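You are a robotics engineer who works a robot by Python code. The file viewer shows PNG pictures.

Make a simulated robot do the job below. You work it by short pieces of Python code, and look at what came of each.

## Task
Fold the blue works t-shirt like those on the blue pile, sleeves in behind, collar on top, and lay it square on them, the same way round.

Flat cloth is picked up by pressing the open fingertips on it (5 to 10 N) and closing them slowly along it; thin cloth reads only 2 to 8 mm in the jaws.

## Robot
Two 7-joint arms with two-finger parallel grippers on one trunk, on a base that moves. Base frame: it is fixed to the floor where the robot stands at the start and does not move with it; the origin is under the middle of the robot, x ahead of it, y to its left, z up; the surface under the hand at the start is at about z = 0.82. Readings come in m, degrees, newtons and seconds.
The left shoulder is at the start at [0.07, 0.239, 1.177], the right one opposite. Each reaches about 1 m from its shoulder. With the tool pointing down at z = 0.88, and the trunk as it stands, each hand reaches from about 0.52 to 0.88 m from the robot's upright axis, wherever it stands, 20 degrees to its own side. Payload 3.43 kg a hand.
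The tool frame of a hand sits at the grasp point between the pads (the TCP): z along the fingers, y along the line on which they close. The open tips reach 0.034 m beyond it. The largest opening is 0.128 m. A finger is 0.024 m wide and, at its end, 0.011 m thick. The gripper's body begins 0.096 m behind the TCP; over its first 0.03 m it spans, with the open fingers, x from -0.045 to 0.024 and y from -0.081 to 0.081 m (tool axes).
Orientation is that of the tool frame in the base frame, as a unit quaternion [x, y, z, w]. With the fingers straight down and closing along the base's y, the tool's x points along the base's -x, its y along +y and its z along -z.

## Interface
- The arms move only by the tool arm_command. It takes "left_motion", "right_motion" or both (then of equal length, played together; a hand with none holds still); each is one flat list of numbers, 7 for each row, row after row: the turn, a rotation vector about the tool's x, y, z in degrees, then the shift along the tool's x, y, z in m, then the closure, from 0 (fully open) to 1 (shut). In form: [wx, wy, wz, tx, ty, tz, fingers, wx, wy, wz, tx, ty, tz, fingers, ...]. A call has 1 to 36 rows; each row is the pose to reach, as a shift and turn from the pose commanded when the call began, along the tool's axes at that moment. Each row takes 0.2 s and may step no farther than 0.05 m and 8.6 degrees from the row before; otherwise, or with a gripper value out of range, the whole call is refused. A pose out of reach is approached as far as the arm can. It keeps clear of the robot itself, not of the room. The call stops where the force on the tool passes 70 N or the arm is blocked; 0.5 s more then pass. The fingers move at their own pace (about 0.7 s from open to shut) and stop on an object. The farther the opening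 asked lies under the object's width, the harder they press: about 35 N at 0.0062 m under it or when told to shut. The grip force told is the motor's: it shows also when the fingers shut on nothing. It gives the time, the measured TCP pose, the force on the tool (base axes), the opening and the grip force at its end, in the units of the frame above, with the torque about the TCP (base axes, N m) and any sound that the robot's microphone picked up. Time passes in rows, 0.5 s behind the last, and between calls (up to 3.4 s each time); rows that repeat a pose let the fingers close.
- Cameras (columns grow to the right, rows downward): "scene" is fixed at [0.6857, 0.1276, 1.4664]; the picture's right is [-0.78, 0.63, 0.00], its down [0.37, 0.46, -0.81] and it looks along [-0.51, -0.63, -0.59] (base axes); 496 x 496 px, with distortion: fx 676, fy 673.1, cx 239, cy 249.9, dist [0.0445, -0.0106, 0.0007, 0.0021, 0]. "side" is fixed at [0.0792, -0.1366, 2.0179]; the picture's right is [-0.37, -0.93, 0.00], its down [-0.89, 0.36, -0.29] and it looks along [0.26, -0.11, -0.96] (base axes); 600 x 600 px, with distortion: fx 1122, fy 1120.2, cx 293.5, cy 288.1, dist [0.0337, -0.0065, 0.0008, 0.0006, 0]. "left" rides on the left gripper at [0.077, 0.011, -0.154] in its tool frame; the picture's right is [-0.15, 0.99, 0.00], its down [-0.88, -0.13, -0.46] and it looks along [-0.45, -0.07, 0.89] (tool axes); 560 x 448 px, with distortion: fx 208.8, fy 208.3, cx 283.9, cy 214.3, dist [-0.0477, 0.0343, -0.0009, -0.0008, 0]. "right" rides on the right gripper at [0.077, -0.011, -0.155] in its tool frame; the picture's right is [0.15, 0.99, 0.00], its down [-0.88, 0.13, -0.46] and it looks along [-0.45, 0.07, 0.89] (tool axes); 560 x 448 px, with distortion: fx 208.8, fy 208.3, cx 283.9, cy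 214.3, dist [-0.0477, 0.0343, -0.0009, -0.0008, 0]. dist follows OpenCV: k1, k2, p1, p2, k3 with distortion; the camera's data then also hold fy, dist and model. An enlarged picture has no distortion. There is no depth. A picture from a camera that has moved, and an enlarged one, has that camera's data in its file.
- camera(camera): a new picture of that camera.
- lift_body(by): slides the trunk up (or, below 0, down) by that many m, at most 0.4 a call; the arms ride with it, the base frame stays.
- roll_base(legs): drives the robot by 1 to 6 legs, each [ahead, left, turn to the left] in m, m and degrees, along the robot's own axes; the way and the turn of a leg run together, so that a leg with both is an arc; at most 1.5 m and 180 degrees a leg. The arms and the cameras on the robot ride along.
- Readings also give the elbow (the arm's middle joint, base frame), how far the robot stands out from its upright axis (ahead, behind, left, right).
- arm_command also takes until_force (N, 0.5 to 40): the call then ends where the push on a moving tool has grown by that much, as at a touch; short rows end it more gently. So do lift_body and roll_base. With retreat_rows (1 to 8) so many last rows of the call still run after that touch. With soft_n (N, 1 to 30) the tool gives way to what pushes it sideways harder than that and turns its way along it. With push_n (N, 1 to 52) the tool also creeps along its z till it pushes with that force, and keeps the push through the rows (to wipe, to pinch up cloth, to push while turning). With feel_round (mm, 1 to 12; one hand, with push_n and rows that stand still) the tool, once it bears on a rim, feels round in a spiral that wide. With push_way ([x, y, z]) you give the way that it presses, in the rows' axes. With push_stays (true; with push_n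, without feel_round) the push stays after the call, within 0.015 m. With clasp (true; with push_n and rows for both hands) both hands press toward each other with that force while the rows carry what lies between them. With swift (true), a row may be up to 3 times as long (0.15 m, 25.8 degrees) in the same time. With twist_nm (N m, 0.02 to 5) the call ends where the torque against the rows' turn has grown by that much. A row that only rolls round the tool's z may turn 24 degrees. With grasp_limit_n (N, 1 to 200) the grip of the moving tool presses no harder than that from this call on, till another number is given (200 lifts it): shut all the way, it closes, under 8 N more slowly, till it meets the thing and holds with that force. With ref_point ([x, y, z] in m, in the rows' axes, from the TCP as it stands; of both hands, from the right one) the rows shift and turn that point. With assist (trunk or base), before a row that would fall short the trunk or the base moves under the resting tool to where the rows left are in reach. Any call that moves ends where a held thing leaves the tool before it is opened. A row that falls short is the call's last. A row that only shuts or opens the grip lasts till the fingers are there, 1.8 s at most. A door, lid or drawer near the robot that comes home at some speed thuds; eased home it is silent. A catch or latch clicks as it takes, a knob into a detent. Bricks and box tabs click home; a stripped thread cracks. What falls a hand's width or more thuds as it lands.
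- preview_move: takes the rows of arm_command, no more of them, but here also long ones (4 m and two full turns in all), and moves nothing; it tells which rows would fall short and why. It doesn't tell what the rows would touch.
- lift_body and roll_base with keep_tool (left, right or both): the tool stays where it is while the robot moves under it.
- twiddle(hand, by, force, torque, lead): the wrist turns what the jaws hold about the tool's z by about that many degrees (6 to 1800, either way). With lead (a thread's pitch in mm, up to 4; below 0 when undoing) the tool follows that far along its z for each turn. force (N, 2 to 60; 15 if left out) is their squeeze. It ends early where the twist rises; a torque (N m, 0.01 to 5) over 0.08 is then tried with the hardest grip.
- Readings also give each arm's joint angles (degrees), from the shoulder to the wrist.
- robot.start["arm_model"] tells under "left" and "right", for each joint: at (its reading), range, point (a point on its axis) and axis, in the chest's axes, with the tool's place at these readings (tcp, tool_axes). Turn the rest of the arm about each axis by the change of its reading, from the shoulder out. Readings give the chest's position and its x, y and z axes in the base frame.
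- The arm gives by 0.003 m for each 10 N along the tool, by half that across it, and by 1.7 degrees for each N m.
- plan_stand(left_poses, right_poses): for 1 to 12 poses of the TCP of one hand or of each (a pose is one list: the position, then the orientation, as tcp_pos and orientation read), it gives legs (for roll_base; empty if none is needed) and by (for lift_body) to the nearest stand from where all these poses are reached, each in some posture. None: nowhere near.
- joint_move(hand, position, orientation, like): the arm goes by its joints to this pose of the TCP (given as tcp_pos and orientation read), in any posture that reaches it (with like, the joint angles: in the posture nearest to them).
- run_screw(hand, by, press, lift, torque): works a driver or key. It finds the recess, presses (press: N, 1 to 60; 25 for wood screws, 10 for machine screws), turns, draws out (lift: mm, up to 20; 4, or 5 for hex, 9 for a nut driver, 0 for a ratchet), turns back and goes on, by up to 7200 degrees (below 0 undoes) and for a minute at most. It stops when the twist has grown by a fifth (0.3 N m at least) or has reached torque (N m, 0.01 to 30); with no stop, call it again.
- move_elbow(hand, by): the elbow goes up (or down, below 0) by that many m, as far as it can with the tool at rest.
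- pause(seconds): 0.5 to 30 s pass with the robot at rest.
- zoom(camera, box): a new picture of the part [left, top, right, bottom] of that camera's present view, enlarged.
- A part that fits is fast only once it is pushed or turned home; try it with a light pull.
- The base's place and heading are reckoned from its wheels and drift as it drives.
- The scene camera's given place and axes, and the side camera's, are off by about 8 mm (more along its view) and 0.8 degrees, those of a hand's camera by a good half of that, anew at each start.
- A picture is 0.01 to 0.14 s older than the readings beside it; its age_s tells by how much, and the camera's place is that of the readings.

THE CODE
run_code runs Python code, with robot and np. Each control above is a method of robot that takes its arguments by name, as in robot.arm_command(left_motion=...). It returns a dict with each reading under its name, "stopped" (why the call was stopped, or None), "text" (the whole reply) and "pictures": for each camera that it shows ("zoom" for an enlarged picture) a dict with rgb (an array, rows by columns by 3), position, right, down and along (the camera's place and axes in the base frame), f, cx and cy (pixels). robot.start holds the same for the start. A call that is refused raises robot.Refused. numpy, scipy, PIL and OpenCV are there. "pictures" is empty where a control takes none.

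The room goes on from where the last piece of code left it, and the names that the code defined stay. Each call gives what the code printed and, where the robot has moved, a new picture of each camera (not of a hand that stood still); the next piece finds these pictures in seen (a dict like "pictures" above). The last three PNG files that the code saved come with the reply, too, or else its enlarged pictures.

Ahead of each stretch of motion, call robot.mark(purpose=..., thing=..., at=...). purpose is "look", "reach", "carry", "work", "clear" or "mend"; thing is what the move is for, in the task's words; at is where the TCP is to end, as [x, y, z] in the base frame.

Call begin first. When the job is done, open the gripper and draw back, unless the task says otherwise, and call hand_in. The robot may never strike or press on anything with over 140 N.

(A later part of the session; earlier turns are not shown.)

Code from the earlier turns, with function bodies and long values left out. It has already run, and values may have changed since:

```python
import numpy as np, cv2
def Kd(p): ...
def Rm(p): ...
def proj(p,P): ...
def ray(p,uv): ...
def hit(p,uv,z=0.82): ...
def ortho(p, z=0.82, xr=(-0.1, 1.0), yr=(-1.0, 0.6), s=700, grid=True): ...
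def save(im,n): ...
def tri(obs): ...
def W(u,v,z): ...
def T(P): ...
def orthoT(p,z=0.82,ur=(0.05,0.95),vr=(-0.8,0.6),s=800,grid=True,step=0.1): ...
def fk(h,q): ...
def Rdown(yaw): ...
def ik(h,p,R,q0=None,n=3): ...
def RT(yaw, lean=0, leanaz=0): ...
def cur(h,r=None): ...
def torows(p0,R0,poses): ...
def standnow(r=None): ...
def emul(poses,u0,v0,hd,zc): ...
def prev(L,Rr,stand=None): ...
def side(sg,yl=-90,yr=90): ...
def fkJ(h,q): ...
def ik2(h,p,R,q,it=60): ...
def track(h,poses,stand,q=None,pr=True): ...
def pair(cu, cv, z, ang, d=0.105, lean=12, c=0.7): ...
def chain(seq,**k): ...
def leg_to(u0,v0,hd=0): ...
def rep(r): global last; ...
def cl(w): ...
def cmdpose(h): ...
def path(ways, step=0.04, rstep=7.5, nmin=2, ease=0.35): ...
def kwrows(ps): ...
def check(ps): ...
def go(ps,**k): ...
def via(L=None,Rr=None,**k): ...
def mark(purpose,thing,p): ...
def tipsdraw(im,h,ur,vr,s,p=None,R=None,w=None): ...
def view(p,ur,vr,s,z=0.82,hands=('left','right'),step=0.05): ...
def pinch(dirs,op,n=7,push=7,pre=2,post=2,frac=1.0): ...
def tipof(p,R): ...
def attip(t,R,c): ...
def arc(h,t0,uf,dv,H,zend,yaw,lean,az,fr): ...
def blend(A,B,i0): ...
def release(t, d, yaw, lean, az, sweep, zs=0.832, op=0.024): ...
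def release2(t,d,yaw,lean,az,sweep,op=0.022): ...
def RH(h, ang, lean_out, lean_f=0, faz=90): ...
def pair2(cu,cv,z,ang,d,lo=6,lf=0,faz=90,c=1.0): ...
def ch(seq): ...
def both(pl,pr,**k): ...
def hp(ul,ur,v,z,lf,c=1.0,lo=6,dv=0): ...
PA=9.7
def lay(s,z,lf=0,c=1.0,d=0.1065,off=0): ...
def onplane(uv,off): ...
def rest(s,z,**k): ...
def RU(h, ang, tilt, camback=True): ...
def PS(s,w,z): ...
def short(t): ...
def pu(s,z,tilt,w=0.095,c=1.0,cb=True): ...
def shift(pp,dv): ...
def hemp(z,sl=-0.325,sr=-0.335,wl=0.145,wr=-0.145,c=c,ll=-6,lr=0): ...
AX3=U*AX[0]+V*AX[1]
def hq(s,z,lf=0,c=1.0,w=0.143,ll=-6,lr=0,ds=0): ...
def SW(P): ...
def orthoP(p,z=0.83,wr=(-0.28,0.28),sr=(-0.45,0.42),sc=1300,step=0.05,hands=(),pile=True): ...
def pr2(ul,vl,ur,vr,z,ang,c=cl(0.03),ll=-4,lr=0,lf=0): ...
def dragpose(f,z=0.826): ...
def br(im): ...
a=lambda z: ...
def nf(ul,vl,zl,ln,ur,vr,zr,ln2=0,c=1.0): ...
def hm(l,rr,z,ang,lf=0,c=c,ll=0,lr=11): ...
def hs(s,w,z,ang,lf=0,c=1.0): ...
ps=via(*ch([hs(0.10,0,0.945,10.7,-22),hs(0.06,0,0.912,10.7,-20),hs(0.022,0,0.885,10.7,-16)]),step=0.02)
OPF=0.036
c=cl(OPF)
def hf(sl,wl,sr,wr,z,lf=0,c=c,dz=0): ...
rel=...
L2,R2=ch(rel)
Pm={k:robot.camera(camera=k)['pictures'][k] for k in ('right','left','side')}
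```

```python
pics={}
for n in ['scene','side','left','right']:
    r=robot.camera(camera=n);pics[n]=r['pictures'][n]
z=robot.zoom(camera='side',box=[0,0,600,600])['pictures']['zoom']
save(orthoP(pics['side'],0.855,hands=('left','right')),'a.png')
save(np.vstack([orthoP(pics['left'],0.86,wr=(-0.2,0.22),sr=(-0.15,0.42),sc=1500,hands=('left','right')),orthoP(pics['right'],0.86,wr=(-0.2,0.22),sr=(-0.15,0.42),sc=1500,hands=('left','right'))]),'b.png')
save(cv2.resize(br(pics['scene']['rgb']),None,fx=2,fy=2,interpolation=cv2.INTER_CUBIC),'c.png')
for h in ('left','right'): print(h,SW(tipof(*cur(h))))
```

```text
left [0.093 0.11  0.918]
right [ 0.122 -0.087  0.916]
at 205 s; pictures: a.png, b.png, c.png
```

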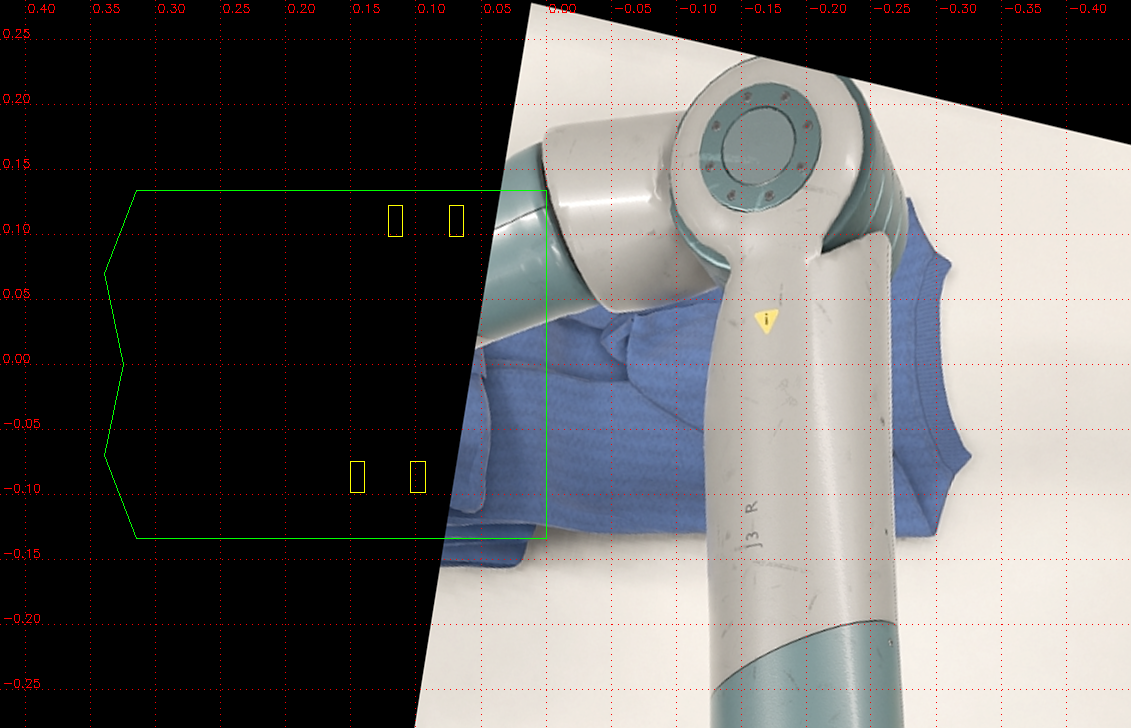

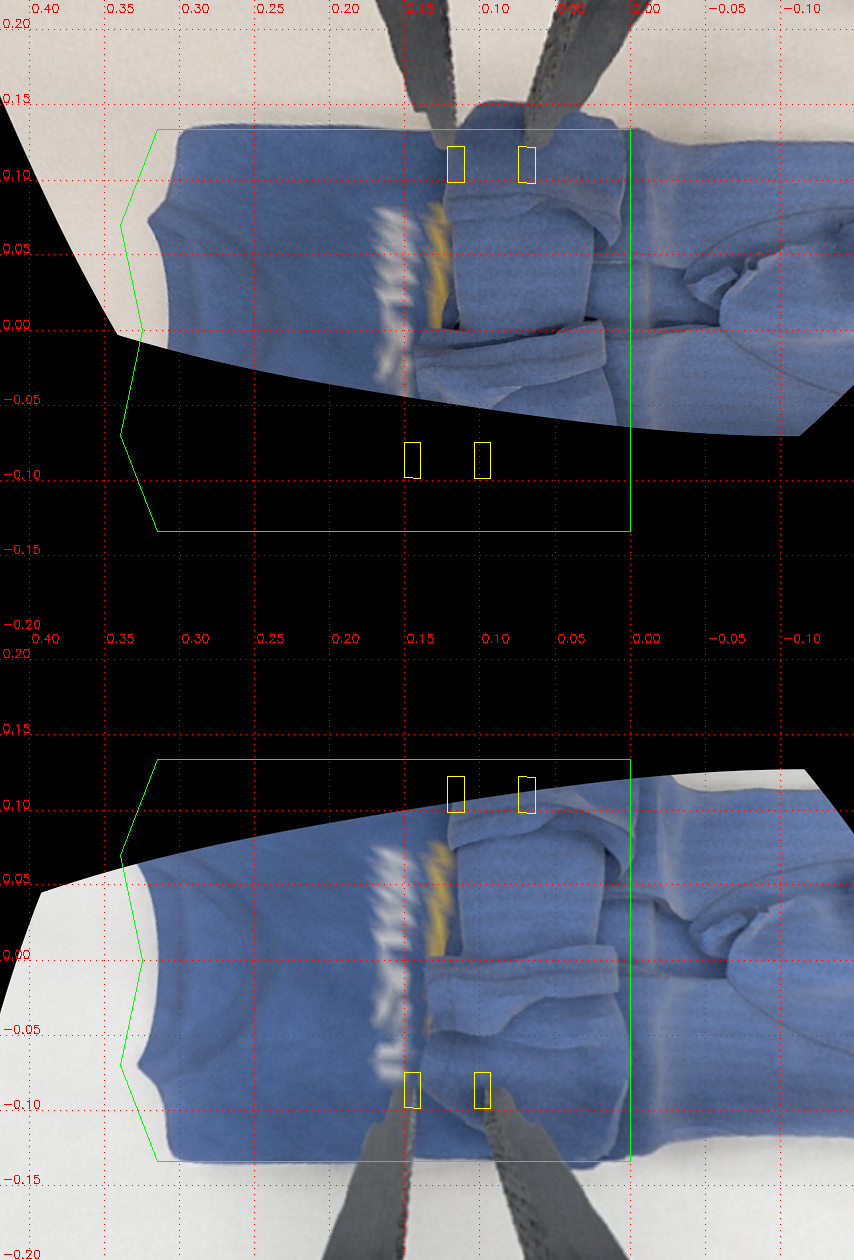

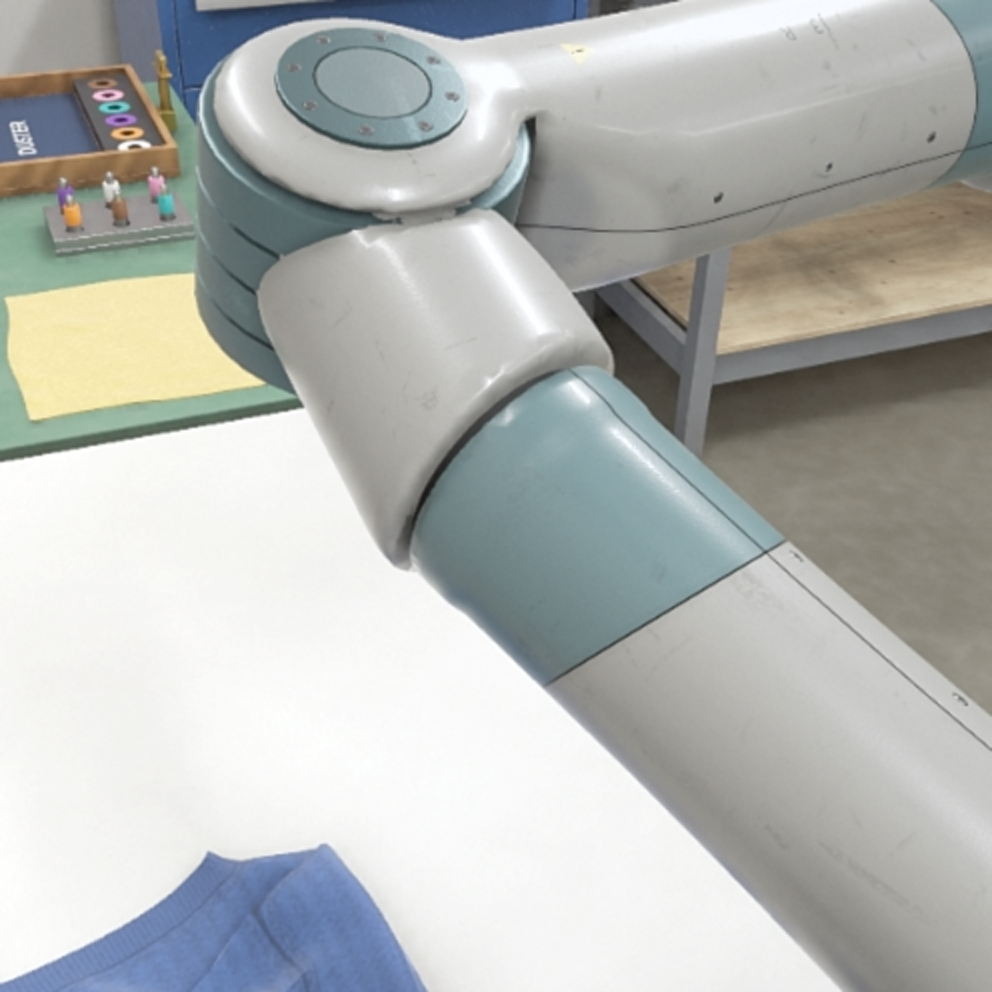

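```python
zl=robot.zoom(camera='left',box=[150,100,420,330])['pictures']['zoom']
zr=robot.zoom(camera='right',box=[140,100,410,330])['pictures']['zoom']
save(cv2.resize(br(zl['rgb']),None,fx=1.8,fy=1.8,interpolation=cv2.INTER_CUBIC),'a.png')
save(cv2.resize(br(zr['rgb']),None,fx=1.8,fy=1.8,interpolation=cv2.INTER_CUBIC),'b.png')
print(zl['rgb'].shape)
```

```text
(445, 560, 3)
at 205 s; pictures: a.png, b.png
```

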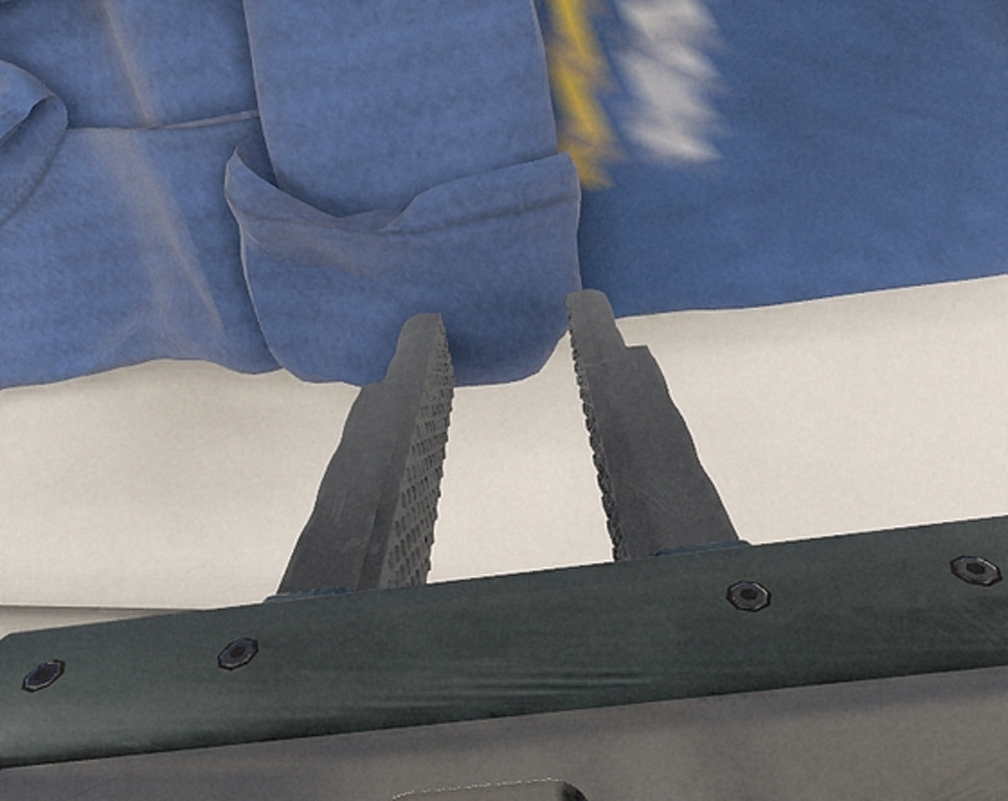

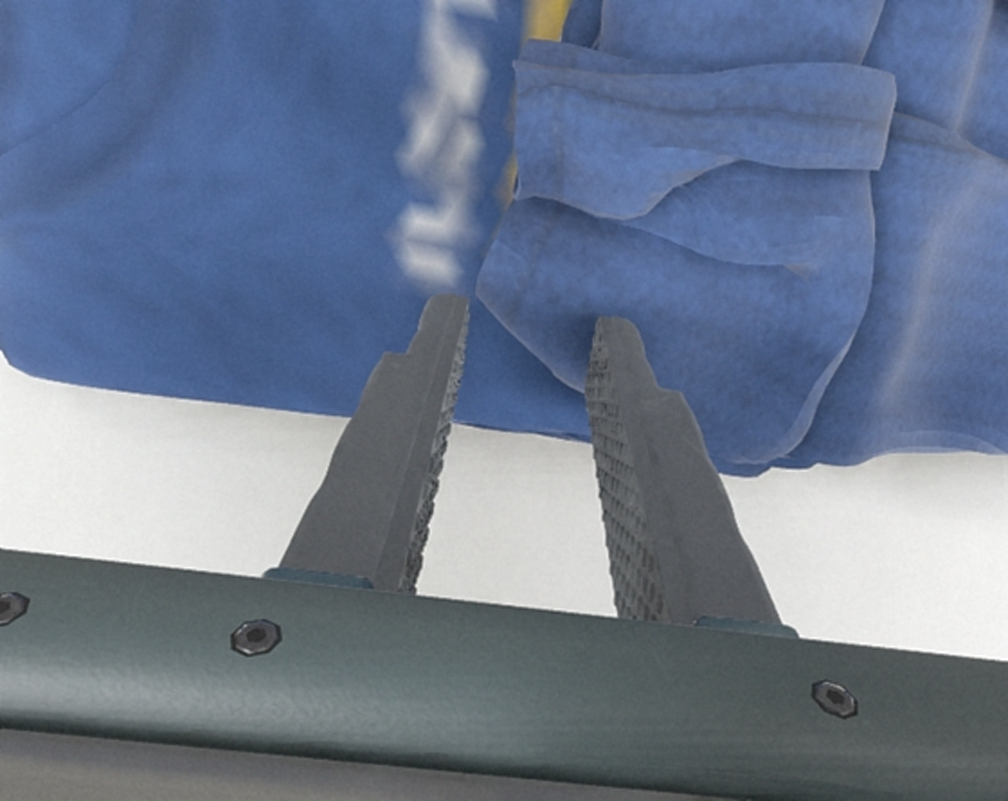

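```python
c36=cl(0.036)
a=hf(0.085,0.11,0.100,-0.085,0.897,0,c36)
b=hf(0.085,0.11,0.100,-0.085,0.855,0,c36)
mark('mend','blue works t-shirt',b[0][0])
r=go(both(*a,step=0.02))
r=go(both(*b,step=0.0045,ease=0),until_force=3.5)
for h in ('left','right'): print(h,SW(tipof(*cur(h))))
```

```text
stopped None | clock 205.5
left [0.658 0.238 0.929] F [-0.8  0.1  0.1] w 0.0362 0.0 [83.1, 27.0, -97.5, 86.5, -96.1, 79.2, -110.3]
right [0.457 0.218 0.927] F [0.5 0.5 1. ] w 0.0355 0.1 [89.4, -1.6, -109.7, 108.8, -108.3, 74.4, 105.7]
base [-0.002  0.095] 0.5000000000000036 chest z 1.2864 [0.71, 0.3, 0.48, 0.3]
stopped stopped in row 7 (right hand): the force on the tool changed by as much as was asked; the commanded pose now lies on the row's line, as far along as the tool got | clock 207.4
left [0.658 0.238 0.912] F [-0.5 -0.3  1.5] w 0.0362 0.2 [81.7, 26.8, -97.9, 85.7, -97.1, 78.0, -110.7]
right [0.458 0.218 0.909] F [-0.8 -0.1  3.4] w 0.0355 0.1 [87.7, -1.9, -110.9, 107.6, -110.0, 73.9, 105.5]
base [-0.002  0.095] 0.5000000000000036 chest z 1.2863 [0.71, 0.3, 0.48, 0.3]
left [0.087 0.11  0.878]
right [ 0.101 -0.084  0.876]
at 207 s; pictures: scene, right, left, side
```

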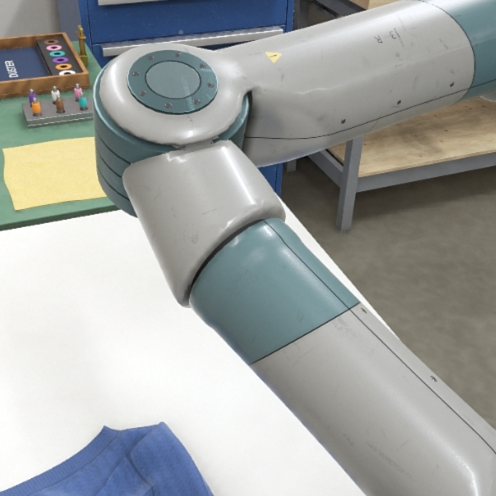

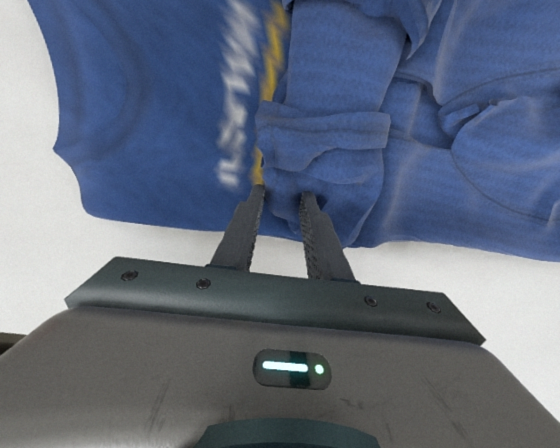

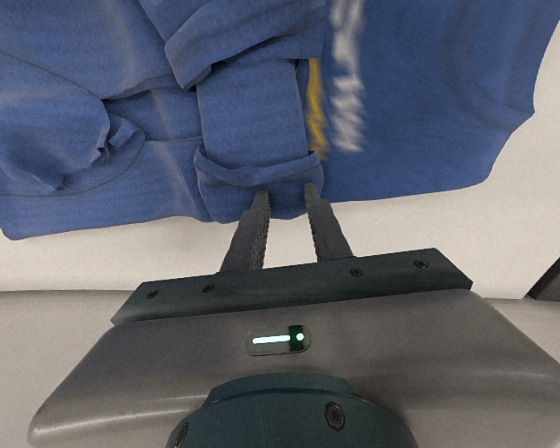

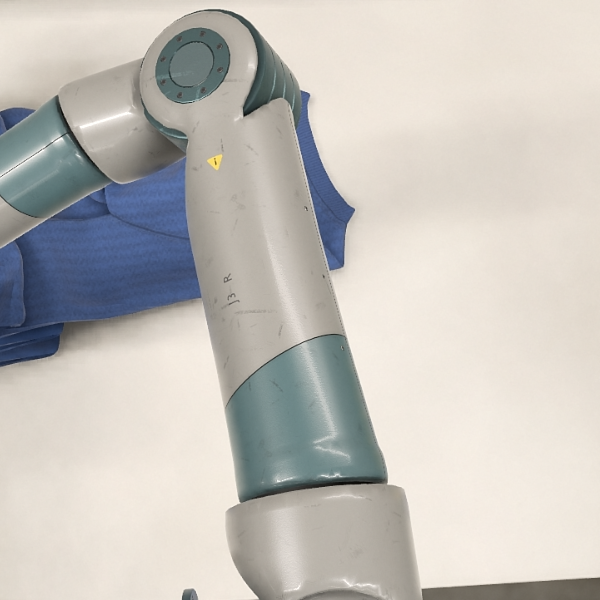

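```python
zl=robot.zoom(camera='left',box=[210,130,370,260])['pictures']['zoom']
zr=robot.zoom(camera='right',box=[200,130,360,260])['pictures']['zoom']
save(np.hstack([br(zl['rgb']),br(zr['rgb'])]),'a.png')
```

```text
at 207 s; pictures: a.png
```

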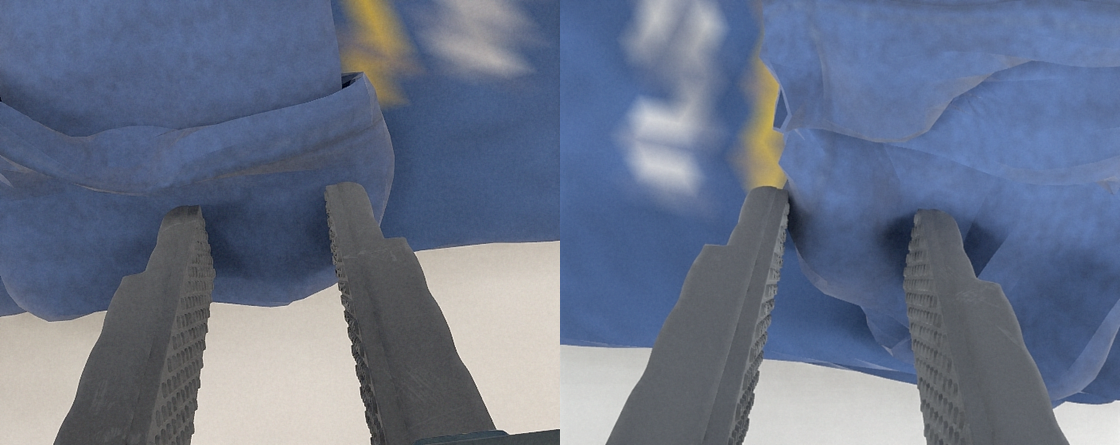

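```python
print(AX3)
r=pinch({'left':-AX3*0.4,'right':-AX3},0.036,n=7,push=7)
for h in ('left','right'): print(h,SW(tipof(*cur(h))))
zl=robot.zoom(camera='left',box=[190,100,390,260])['pictures']['zoom']
zr=robot.zoom(camera='right',box=[180,100,380,260])['pictures']['zoom']
save(np.hstack([br(zl['rgb']),br(zr['rgb'])]),'a.png')
```

```text
[0.146 0.989 0.   ]
stopped None | clock 209.7
left [0.659 0.233 0.905] F [-1.1  2.1  6.2] w 0.0035 6.7 [81.1, 25.9, -97.9, 84.5, -97.3, 77.6, -110.7]
right [0.46  0.204 0.907] F [-0.1  3.6  6.7] w 0.008 20.5 [87.5, 0.3, -111.4, 109.5, -111.6, 73.3, 105.5]
base [-0.002  0.096] 0.5000000000000036 chest z 1.2865 [0.71, 0.3, 0.48, 0.31]
left [0.081 0.11  0.871]
right [ 0.087 -0.084  0.874]
at 210 s; pictures: scene, right, left, side, a.png
```

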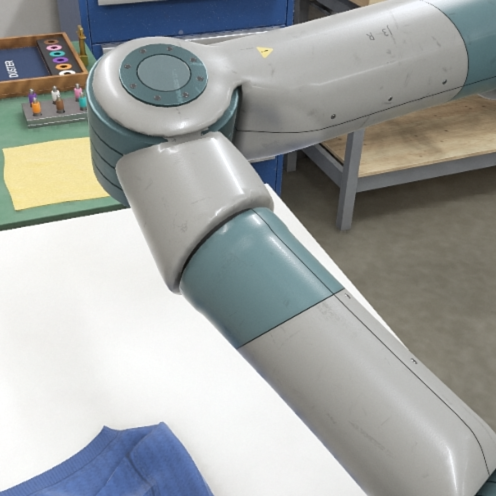

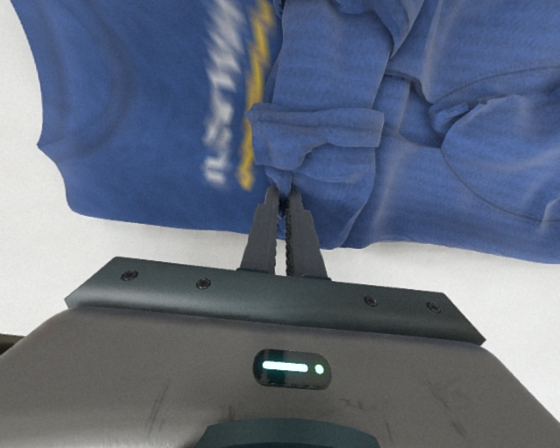

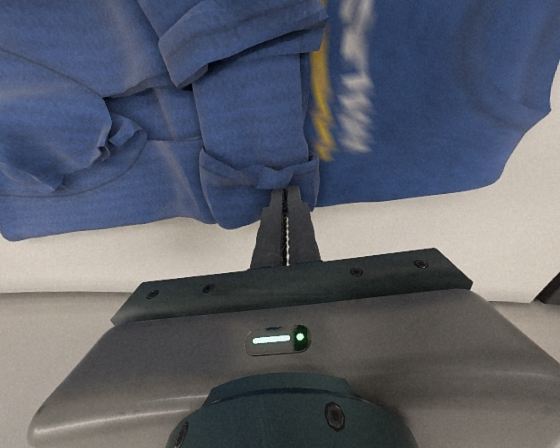

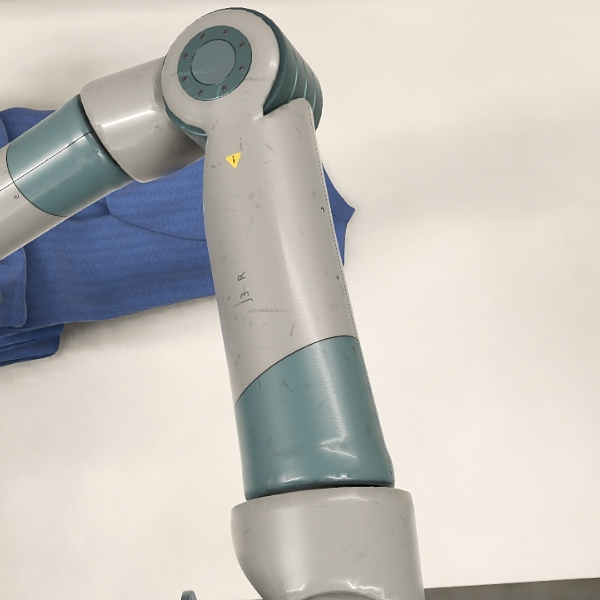

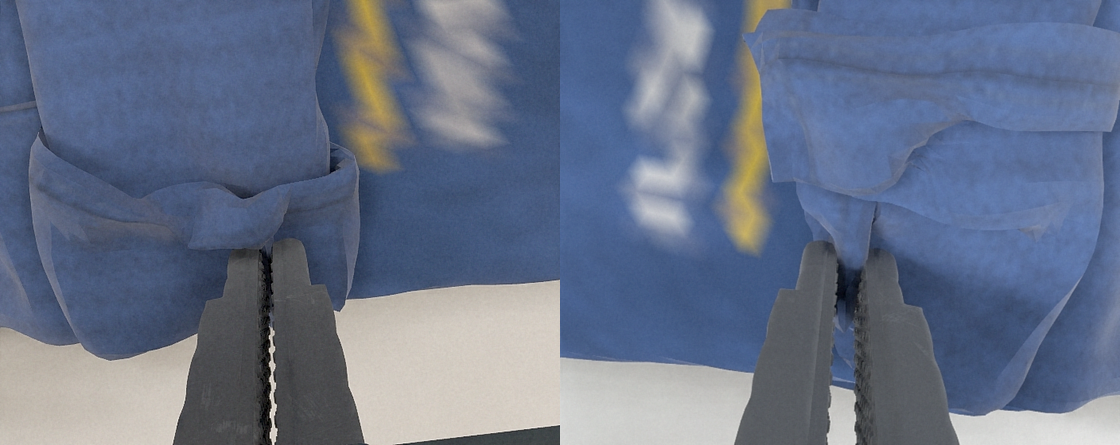

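```python
a=hf(0.095,0.108,0.103,-0.086,0.893,0,1.0)
b=hf(0.17,0.10,0.185,-0.095,0.897,0,1.0)
mark('mend','blue works t-shirt',b[0][0])
ps=via([a[0],b[0]],[a[1],b[1]],step=0.015)
r=go(ps)
for h in ('left','right'): print(h,SW(tipof(*cur(h))))
pl,pr=r['pictures'].get('left'),r['pictures'].get('right')
if pl is None:
    pl=robot.camera(camera='left')['pictures']['left'];pr=robot.camera(camera='right')['pictures']['right']
save(np.vstack([orthoP(pl,0.865,wr=(-0.2,0.22),sr=(-0.15,0.42),sc=1500,hands=('left','right')),orthoP(pr,0.865,wr=(-0.2,0.22),sr=(-0.15,0.42),sc=1500,hands=('left','right'))]),'b.png')
```

```text
stopped None | clock 211.9
left [0.634 0.317 0.929] F [-0.2  0.  -0.1] w 0.0032 5.6 [83.0, 37.5, -97.4, 94.0, -96.9, 78.7, -113.2]
right [0.435 0.297 0.928] F [ 0.1 -0.9  0.3] w 0.0075 18.6 [87.9, -12.2, -107.6, 99.4, -106.0, 76.7, 106.6]
base [-0.002  0.096] 0.5000000000000036 chest z 1.2854 [0.69, 0.3, 0.55, 0.31]
left [0.169 0.1   0.895]
right [ 0.182 -0.094  0.894]
at 212 s; pictures: scene, right, left, side, b.png
```

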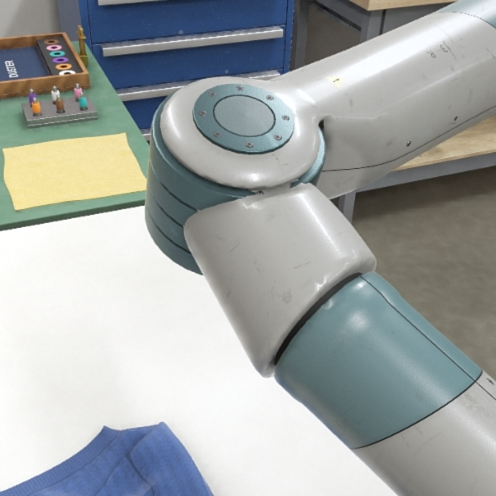

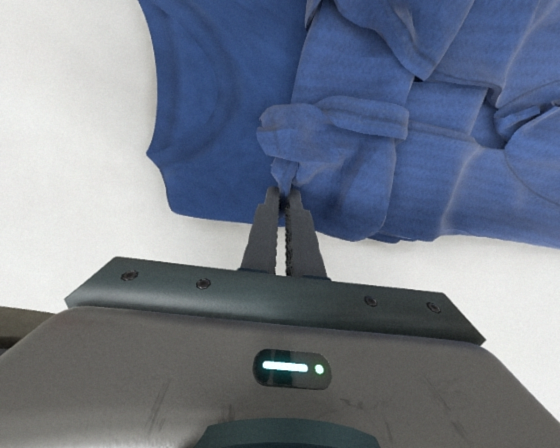

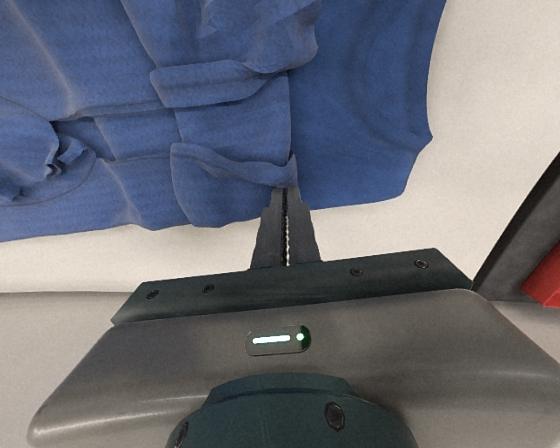

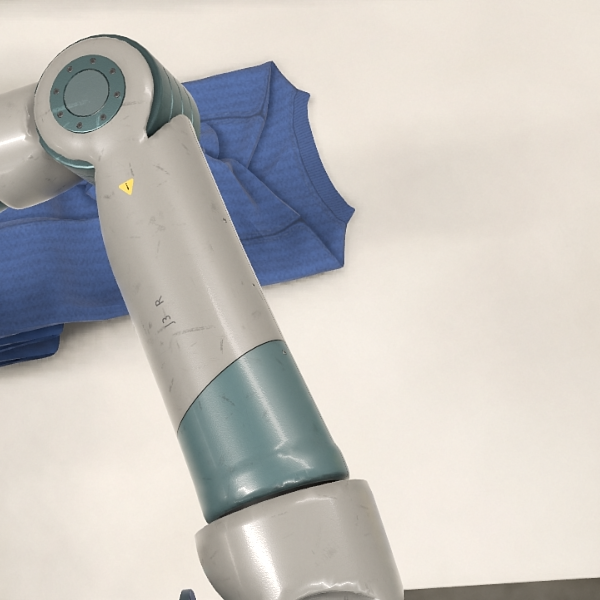

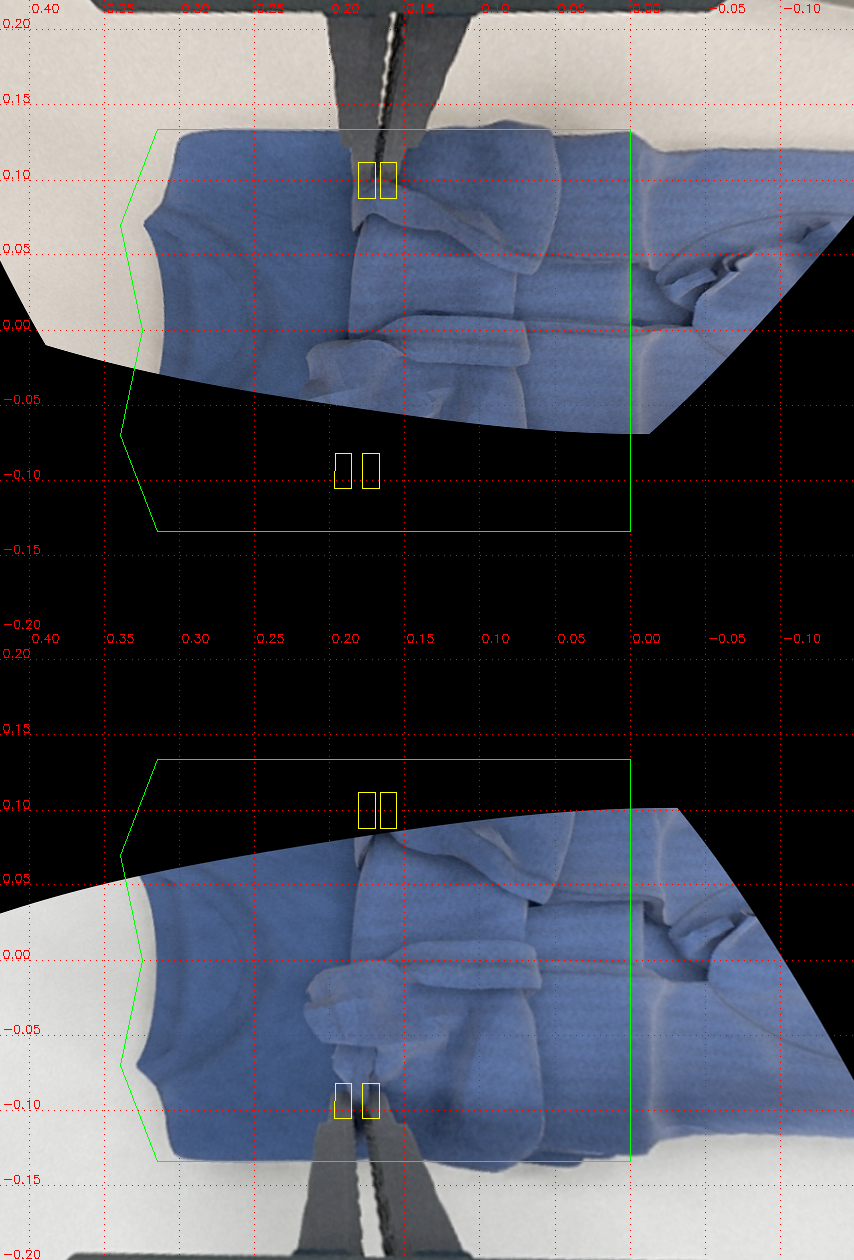

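```python
b=hf(0.26,0.098,0.275,-0.097,0.885,0,1.0)
mark('mend','blue works t-shirt',b[0][0])
ps=both(*b,step=0.015)
if check(ps): r=go(ps)
for h in ('left','right'): print(h,SW(tipof(*cur(h))))
def hp(z=0.865,sr=(-0.15,0.42),name='b.png',wr=(-0.2,0.22)):
    global pl,pr
    pl=robot.camera(camera='left')['pictures']['left'];pr=robot.camera(camera='right')['pictures']['right']
    save(np.vstack([orthoP(pl,z,wr=wr,sr=sr,sc=1500,hands=('left','right')),orthoP(pr,z,wr=wr,sr=sr,sc=1500,hands=('left','right'))]),name)
hp(0.86)
```

```text
7 rows: every row is in reach
stopped None | clock 213.9
left [0.617 0.406 0.917] F [-0.5 -0.2  0.1] w 0.0032 6.1 [81.5, 47.3, -97.6, 96.2, -97.8, 76.8, -120.5]
right [0.418 0.386 0.915] F [ 0.1 -1.3  0.2] w 0.0075 18.5 [83.2, -23.5, -106.2, 83.9, -105.9, 78.5, 102.4]
base [-0.002  0.095] 0.5000000000000036 chest z 1.2875 [0.67, 0.3, 0.61, 0.32]
left [0.259 0.098 0.883]
right [ 0.272 -0.095  0.882]
at 214 s; pictures: scene, right, left, side, b.png
```

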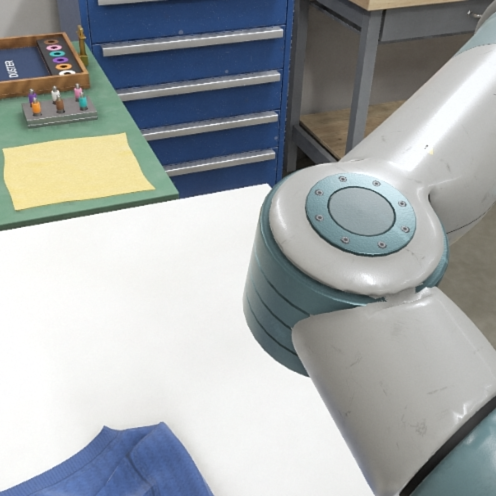

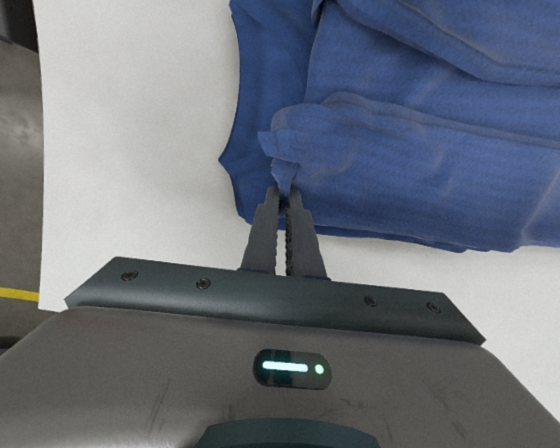

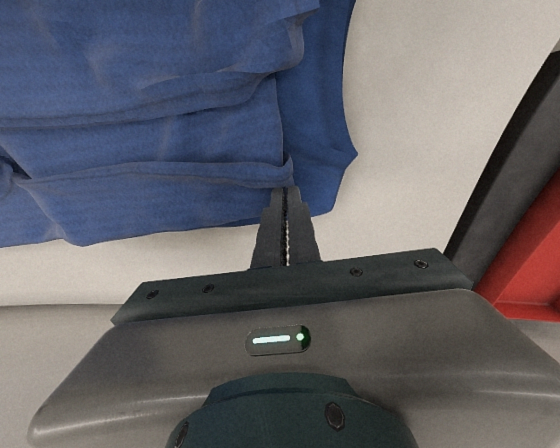

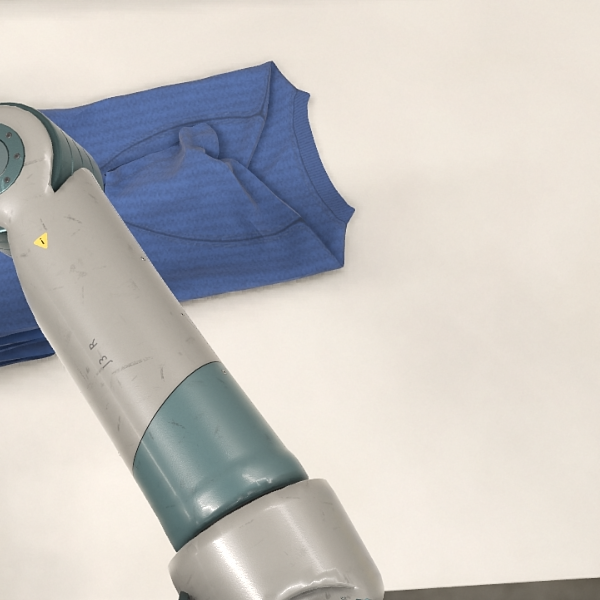

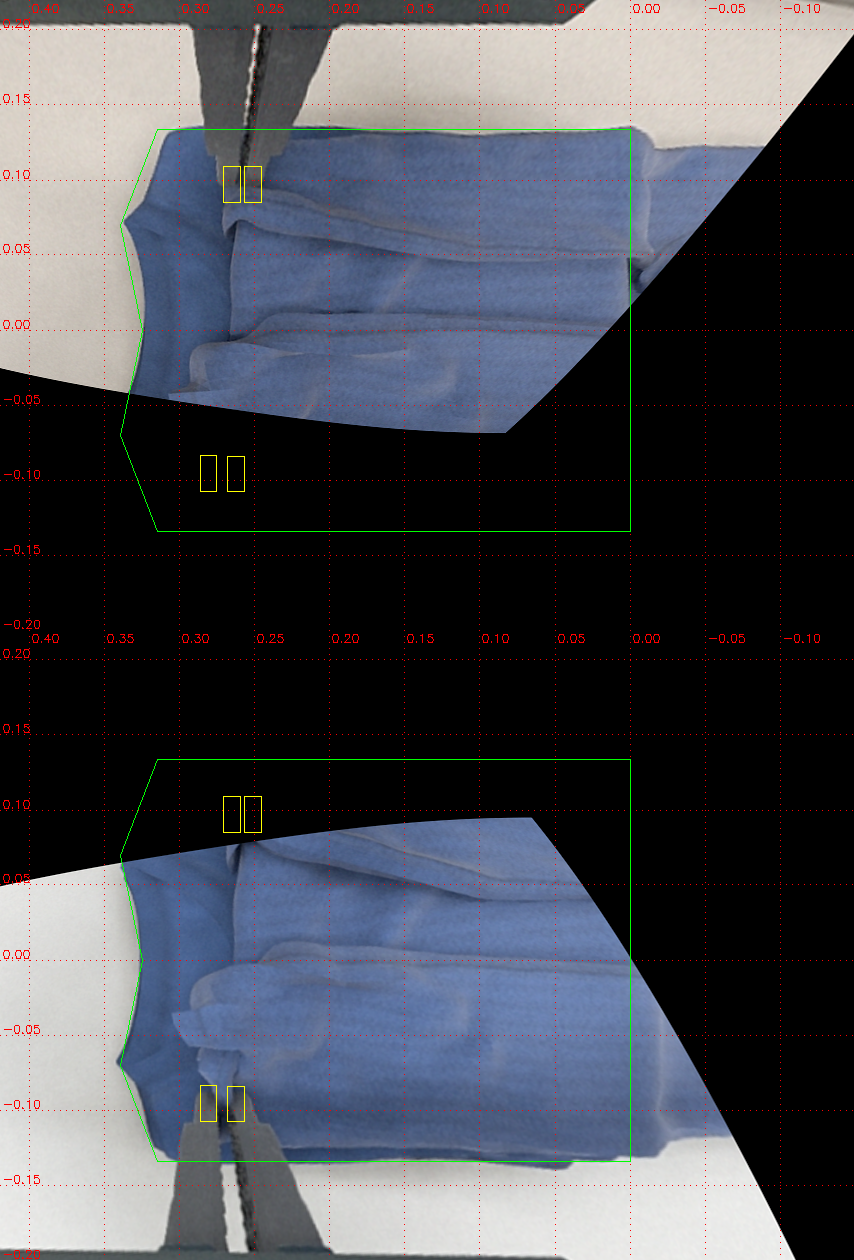

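```python
zs=robot.zoom(camera='side',box=[90,40,390,340])['pictures']['zoom']
im=orthoP(zs,0.824,wr=(-0.16,0.18),sr=(-0.37,-0.03),sc=2800,step=0.02,pile=False)
save(im,'a.png')
save(cv2.resize(br(zs['rgb']),None,fx=1.6,fy=1.6,interpolation=cv2.INTER_CUBIC),'c.png')
def hE(s,z,lf,c=1.0,wl=0.10,wr=-0.10,ds=0): return hf(s+ds,wl,s-ds,wr,z,lf,c)
for v0 in (0.2,0.3,0.36):
  for cz in (1.2,1.287):
    for lf in (30,45,60):
        L,R_=ch([hE(0.1,1.0,15),hE(0.25,0.92,lf),hE(0.32,0.88,lf)])
        print(v0,cz,lf,short(prev(L,R_,stand=(0,v0,0,cz))['text'])[:200])
```

```text
0.2 1.2 30 ['right hand would fall short: row 3 (row 3: joint 2, 6 at its end (1 is at the shoulder); short by 0.082 m and 0.0 degrees; no clear posture reaches th']
0.2 1.2 45 ['right hand would fall short: row 2, 3 (row 2: joint 2, 6 at its end (1 is at the shoulder); short by 0.047 m and 7.0 degrees; no clear posture reaches']
0.2 1.2 60 ['right hand would fall short: row 2, 3 (row 2: joint 2, 6 at its end (1 is at the shoulder); short by 0.077 m and 18.0 degrees; no clear posture reache']
0.2 1.287 30 ['right hand would fall short: row 3 (row 3: joint 2, 6 at its end (1 is at the shoulder); short by 0.079 m and 0.0 degrees; no clear posture reaches th']
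0.2 1.287 45 ['right hand would fall short: row 2, 3 (row 2: joint 2, 6 at its end (1 is at the shoulder); short by 0.047 m and 8.0 degrees; no clear posture reaches']
0.2 1.287 60 ['right hand would fall short: row 2, 3 (row 2: joint 2, 6 at its end (1 is at the shoulder); short by 0.079 m and 18.0 degrees; no clear posture reache']
0.3 1.2 30 ['every row is in reach']
0.3 1.2 45 ['right hand would fall short: row 3 (row 3: joint 2, 6 at its end (1 is at the shoulder); short by 0.059 m and 0.0 degrees; no clear posture reaches th']
0.3 1.2 60 ['right hand would fall short: row 2, 3 (row 2: joint 2, 6 at its end (1 is at the shoulder); short by 0.03 m and 7.0 degrees; no clear posture reaches ']
0.3 1.287 30 ['every row is in reach']
0.3 1.287 45 ['right hand would fall short: row 3 (row 3: joint 2, 6 at its end (1 is at the shoulder); short by 0.06 m and 0.0 degrees; no clear posture reaches the']
0.3 1.287 60 ['right hand would fall short: row 2, 3 (row 2: joint 2, 6 at its end (1 is at the shoulder); short by 0.033 m and 8.0 degrees; no clear posture reaches']
0.36 1.2 30 ['every row is in reach']
0.36 1.2 45 ['every row is in reach']
0.36 1.2 60 ['right hand would fall short: row 2, 3 (row 2: joint 2, 6 at its end (1 is at the shoulder); short by 0.004 m and 1.0 degrees; no clear posture reaches']
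0.36 1.287 30 ['every row is in reach']
0.36 1.287 45 ['every row is in reach']
0.36 1.287 60 ['right hand would fall short: row 2, 3 (row 2: joint 2, 6 at its end (1 is at the shoulder); short by 0.006 m and 1.0 degrees; no clear posture reaches']
at 214 s; pictures: scene, side, a.png, c.png
```

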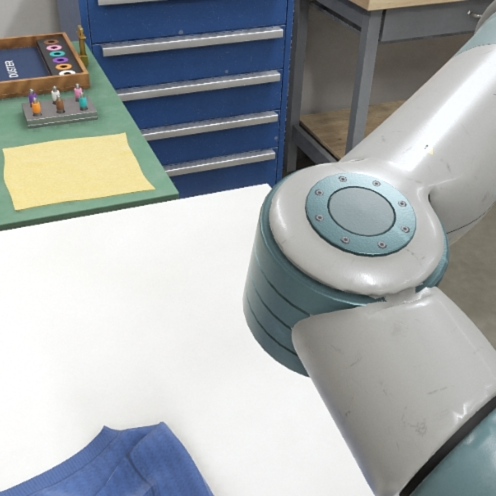

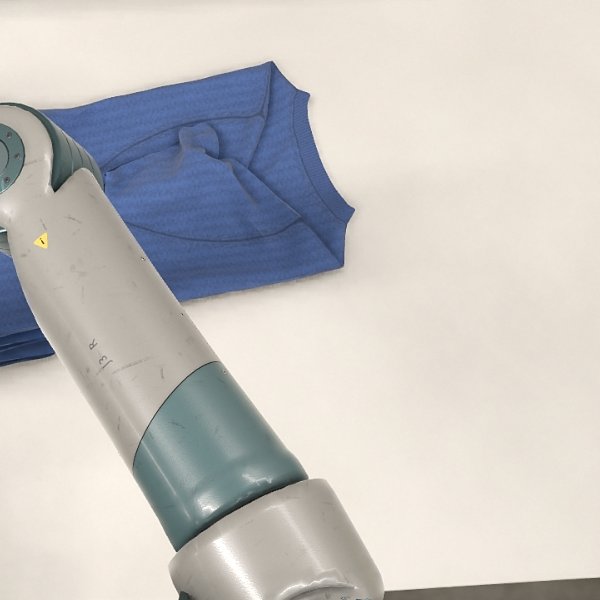

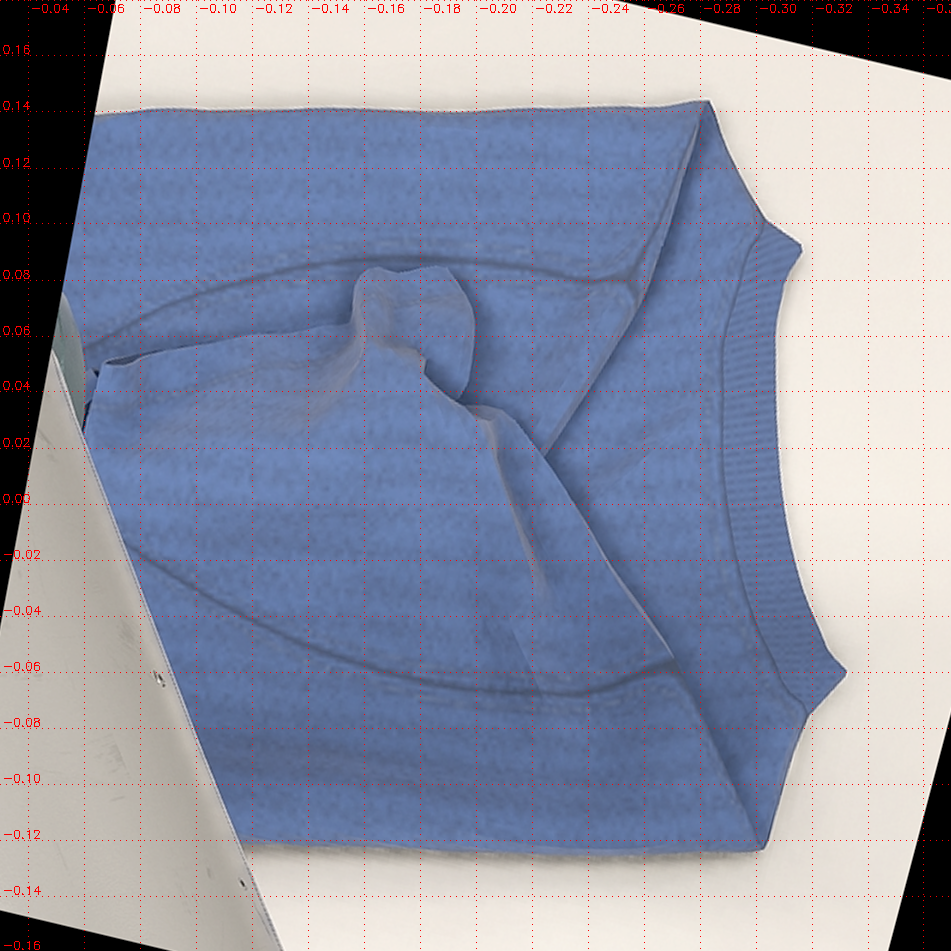

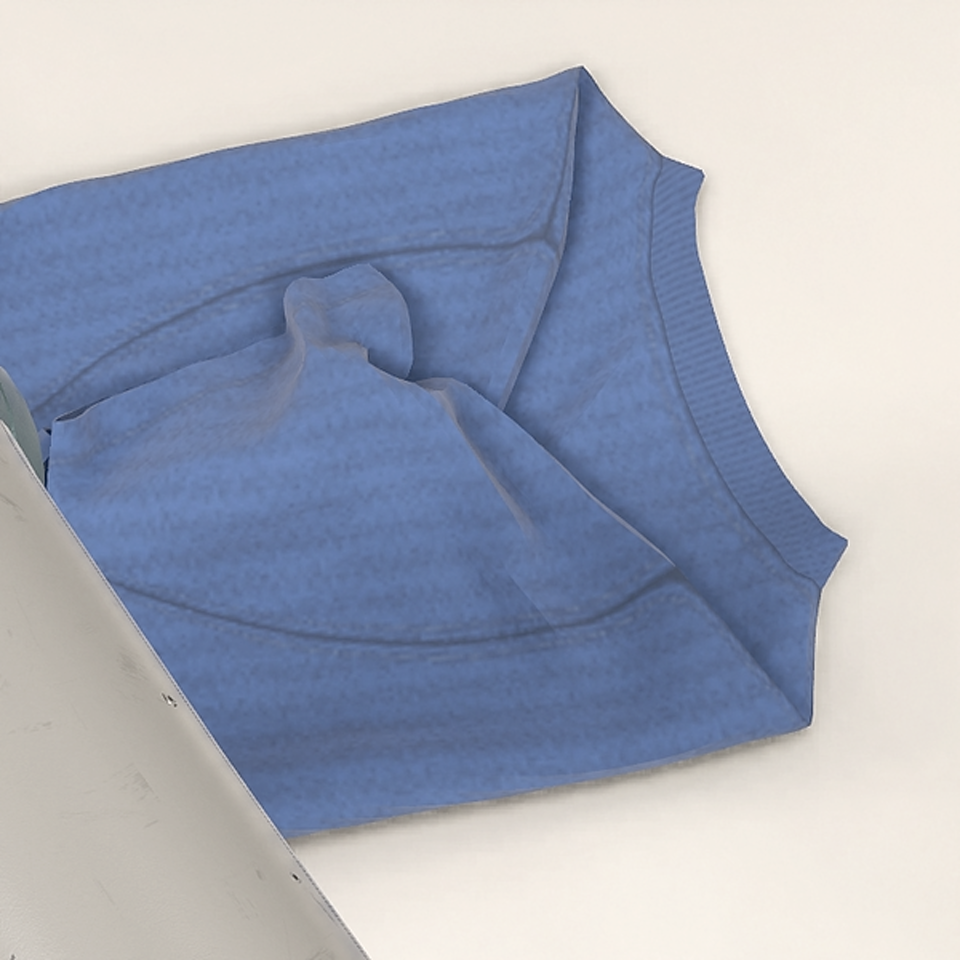

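```python
a=hf(0.268,0.099,0.283,-0.099,0.872,0,1.0)
b=hf(0.275,0.099,0.290,-0.099,0.872,0,cl(0.018))
b2=hf(0.282,0.099,0.297,-0.099,0.875,0,cl(0.034))
d=hf(0.282,0.102,0.297,-0.102,0.935,0,cl(0.045))
mark('clear','blue works t-shirt',d[0][0])
p1=both(*a,step=0.008)
p2=path({'left':[b2[0],d[0]],'right':[b2[1],d[1]]},step=0.025)
ps={h:p1[h]+[b[i],b2[i],b2[i]]+p2[h] for i,h in enumerate(('left','right'))}
if check(ps): r=go(ps)
hp(0.86,sr=(-0.1,0.42))
```

```text
8 rows: right hand would fall short: row 3, 4, 5, 6, 7, 8 (row 3: the arm would meet the robot's body; short by 0.005 m and 0.0 degrees; no clear posture reaches the last pose from here; it does with the base 0.071 m ahead and 0.071 to the left; it does with the tool turned by [15.0, -2.0, 3.0] degrees about the base axes; with assist the robot looks for a place from which the rows are in reach)
at 214 s; pictures: scene, side, b.png
```

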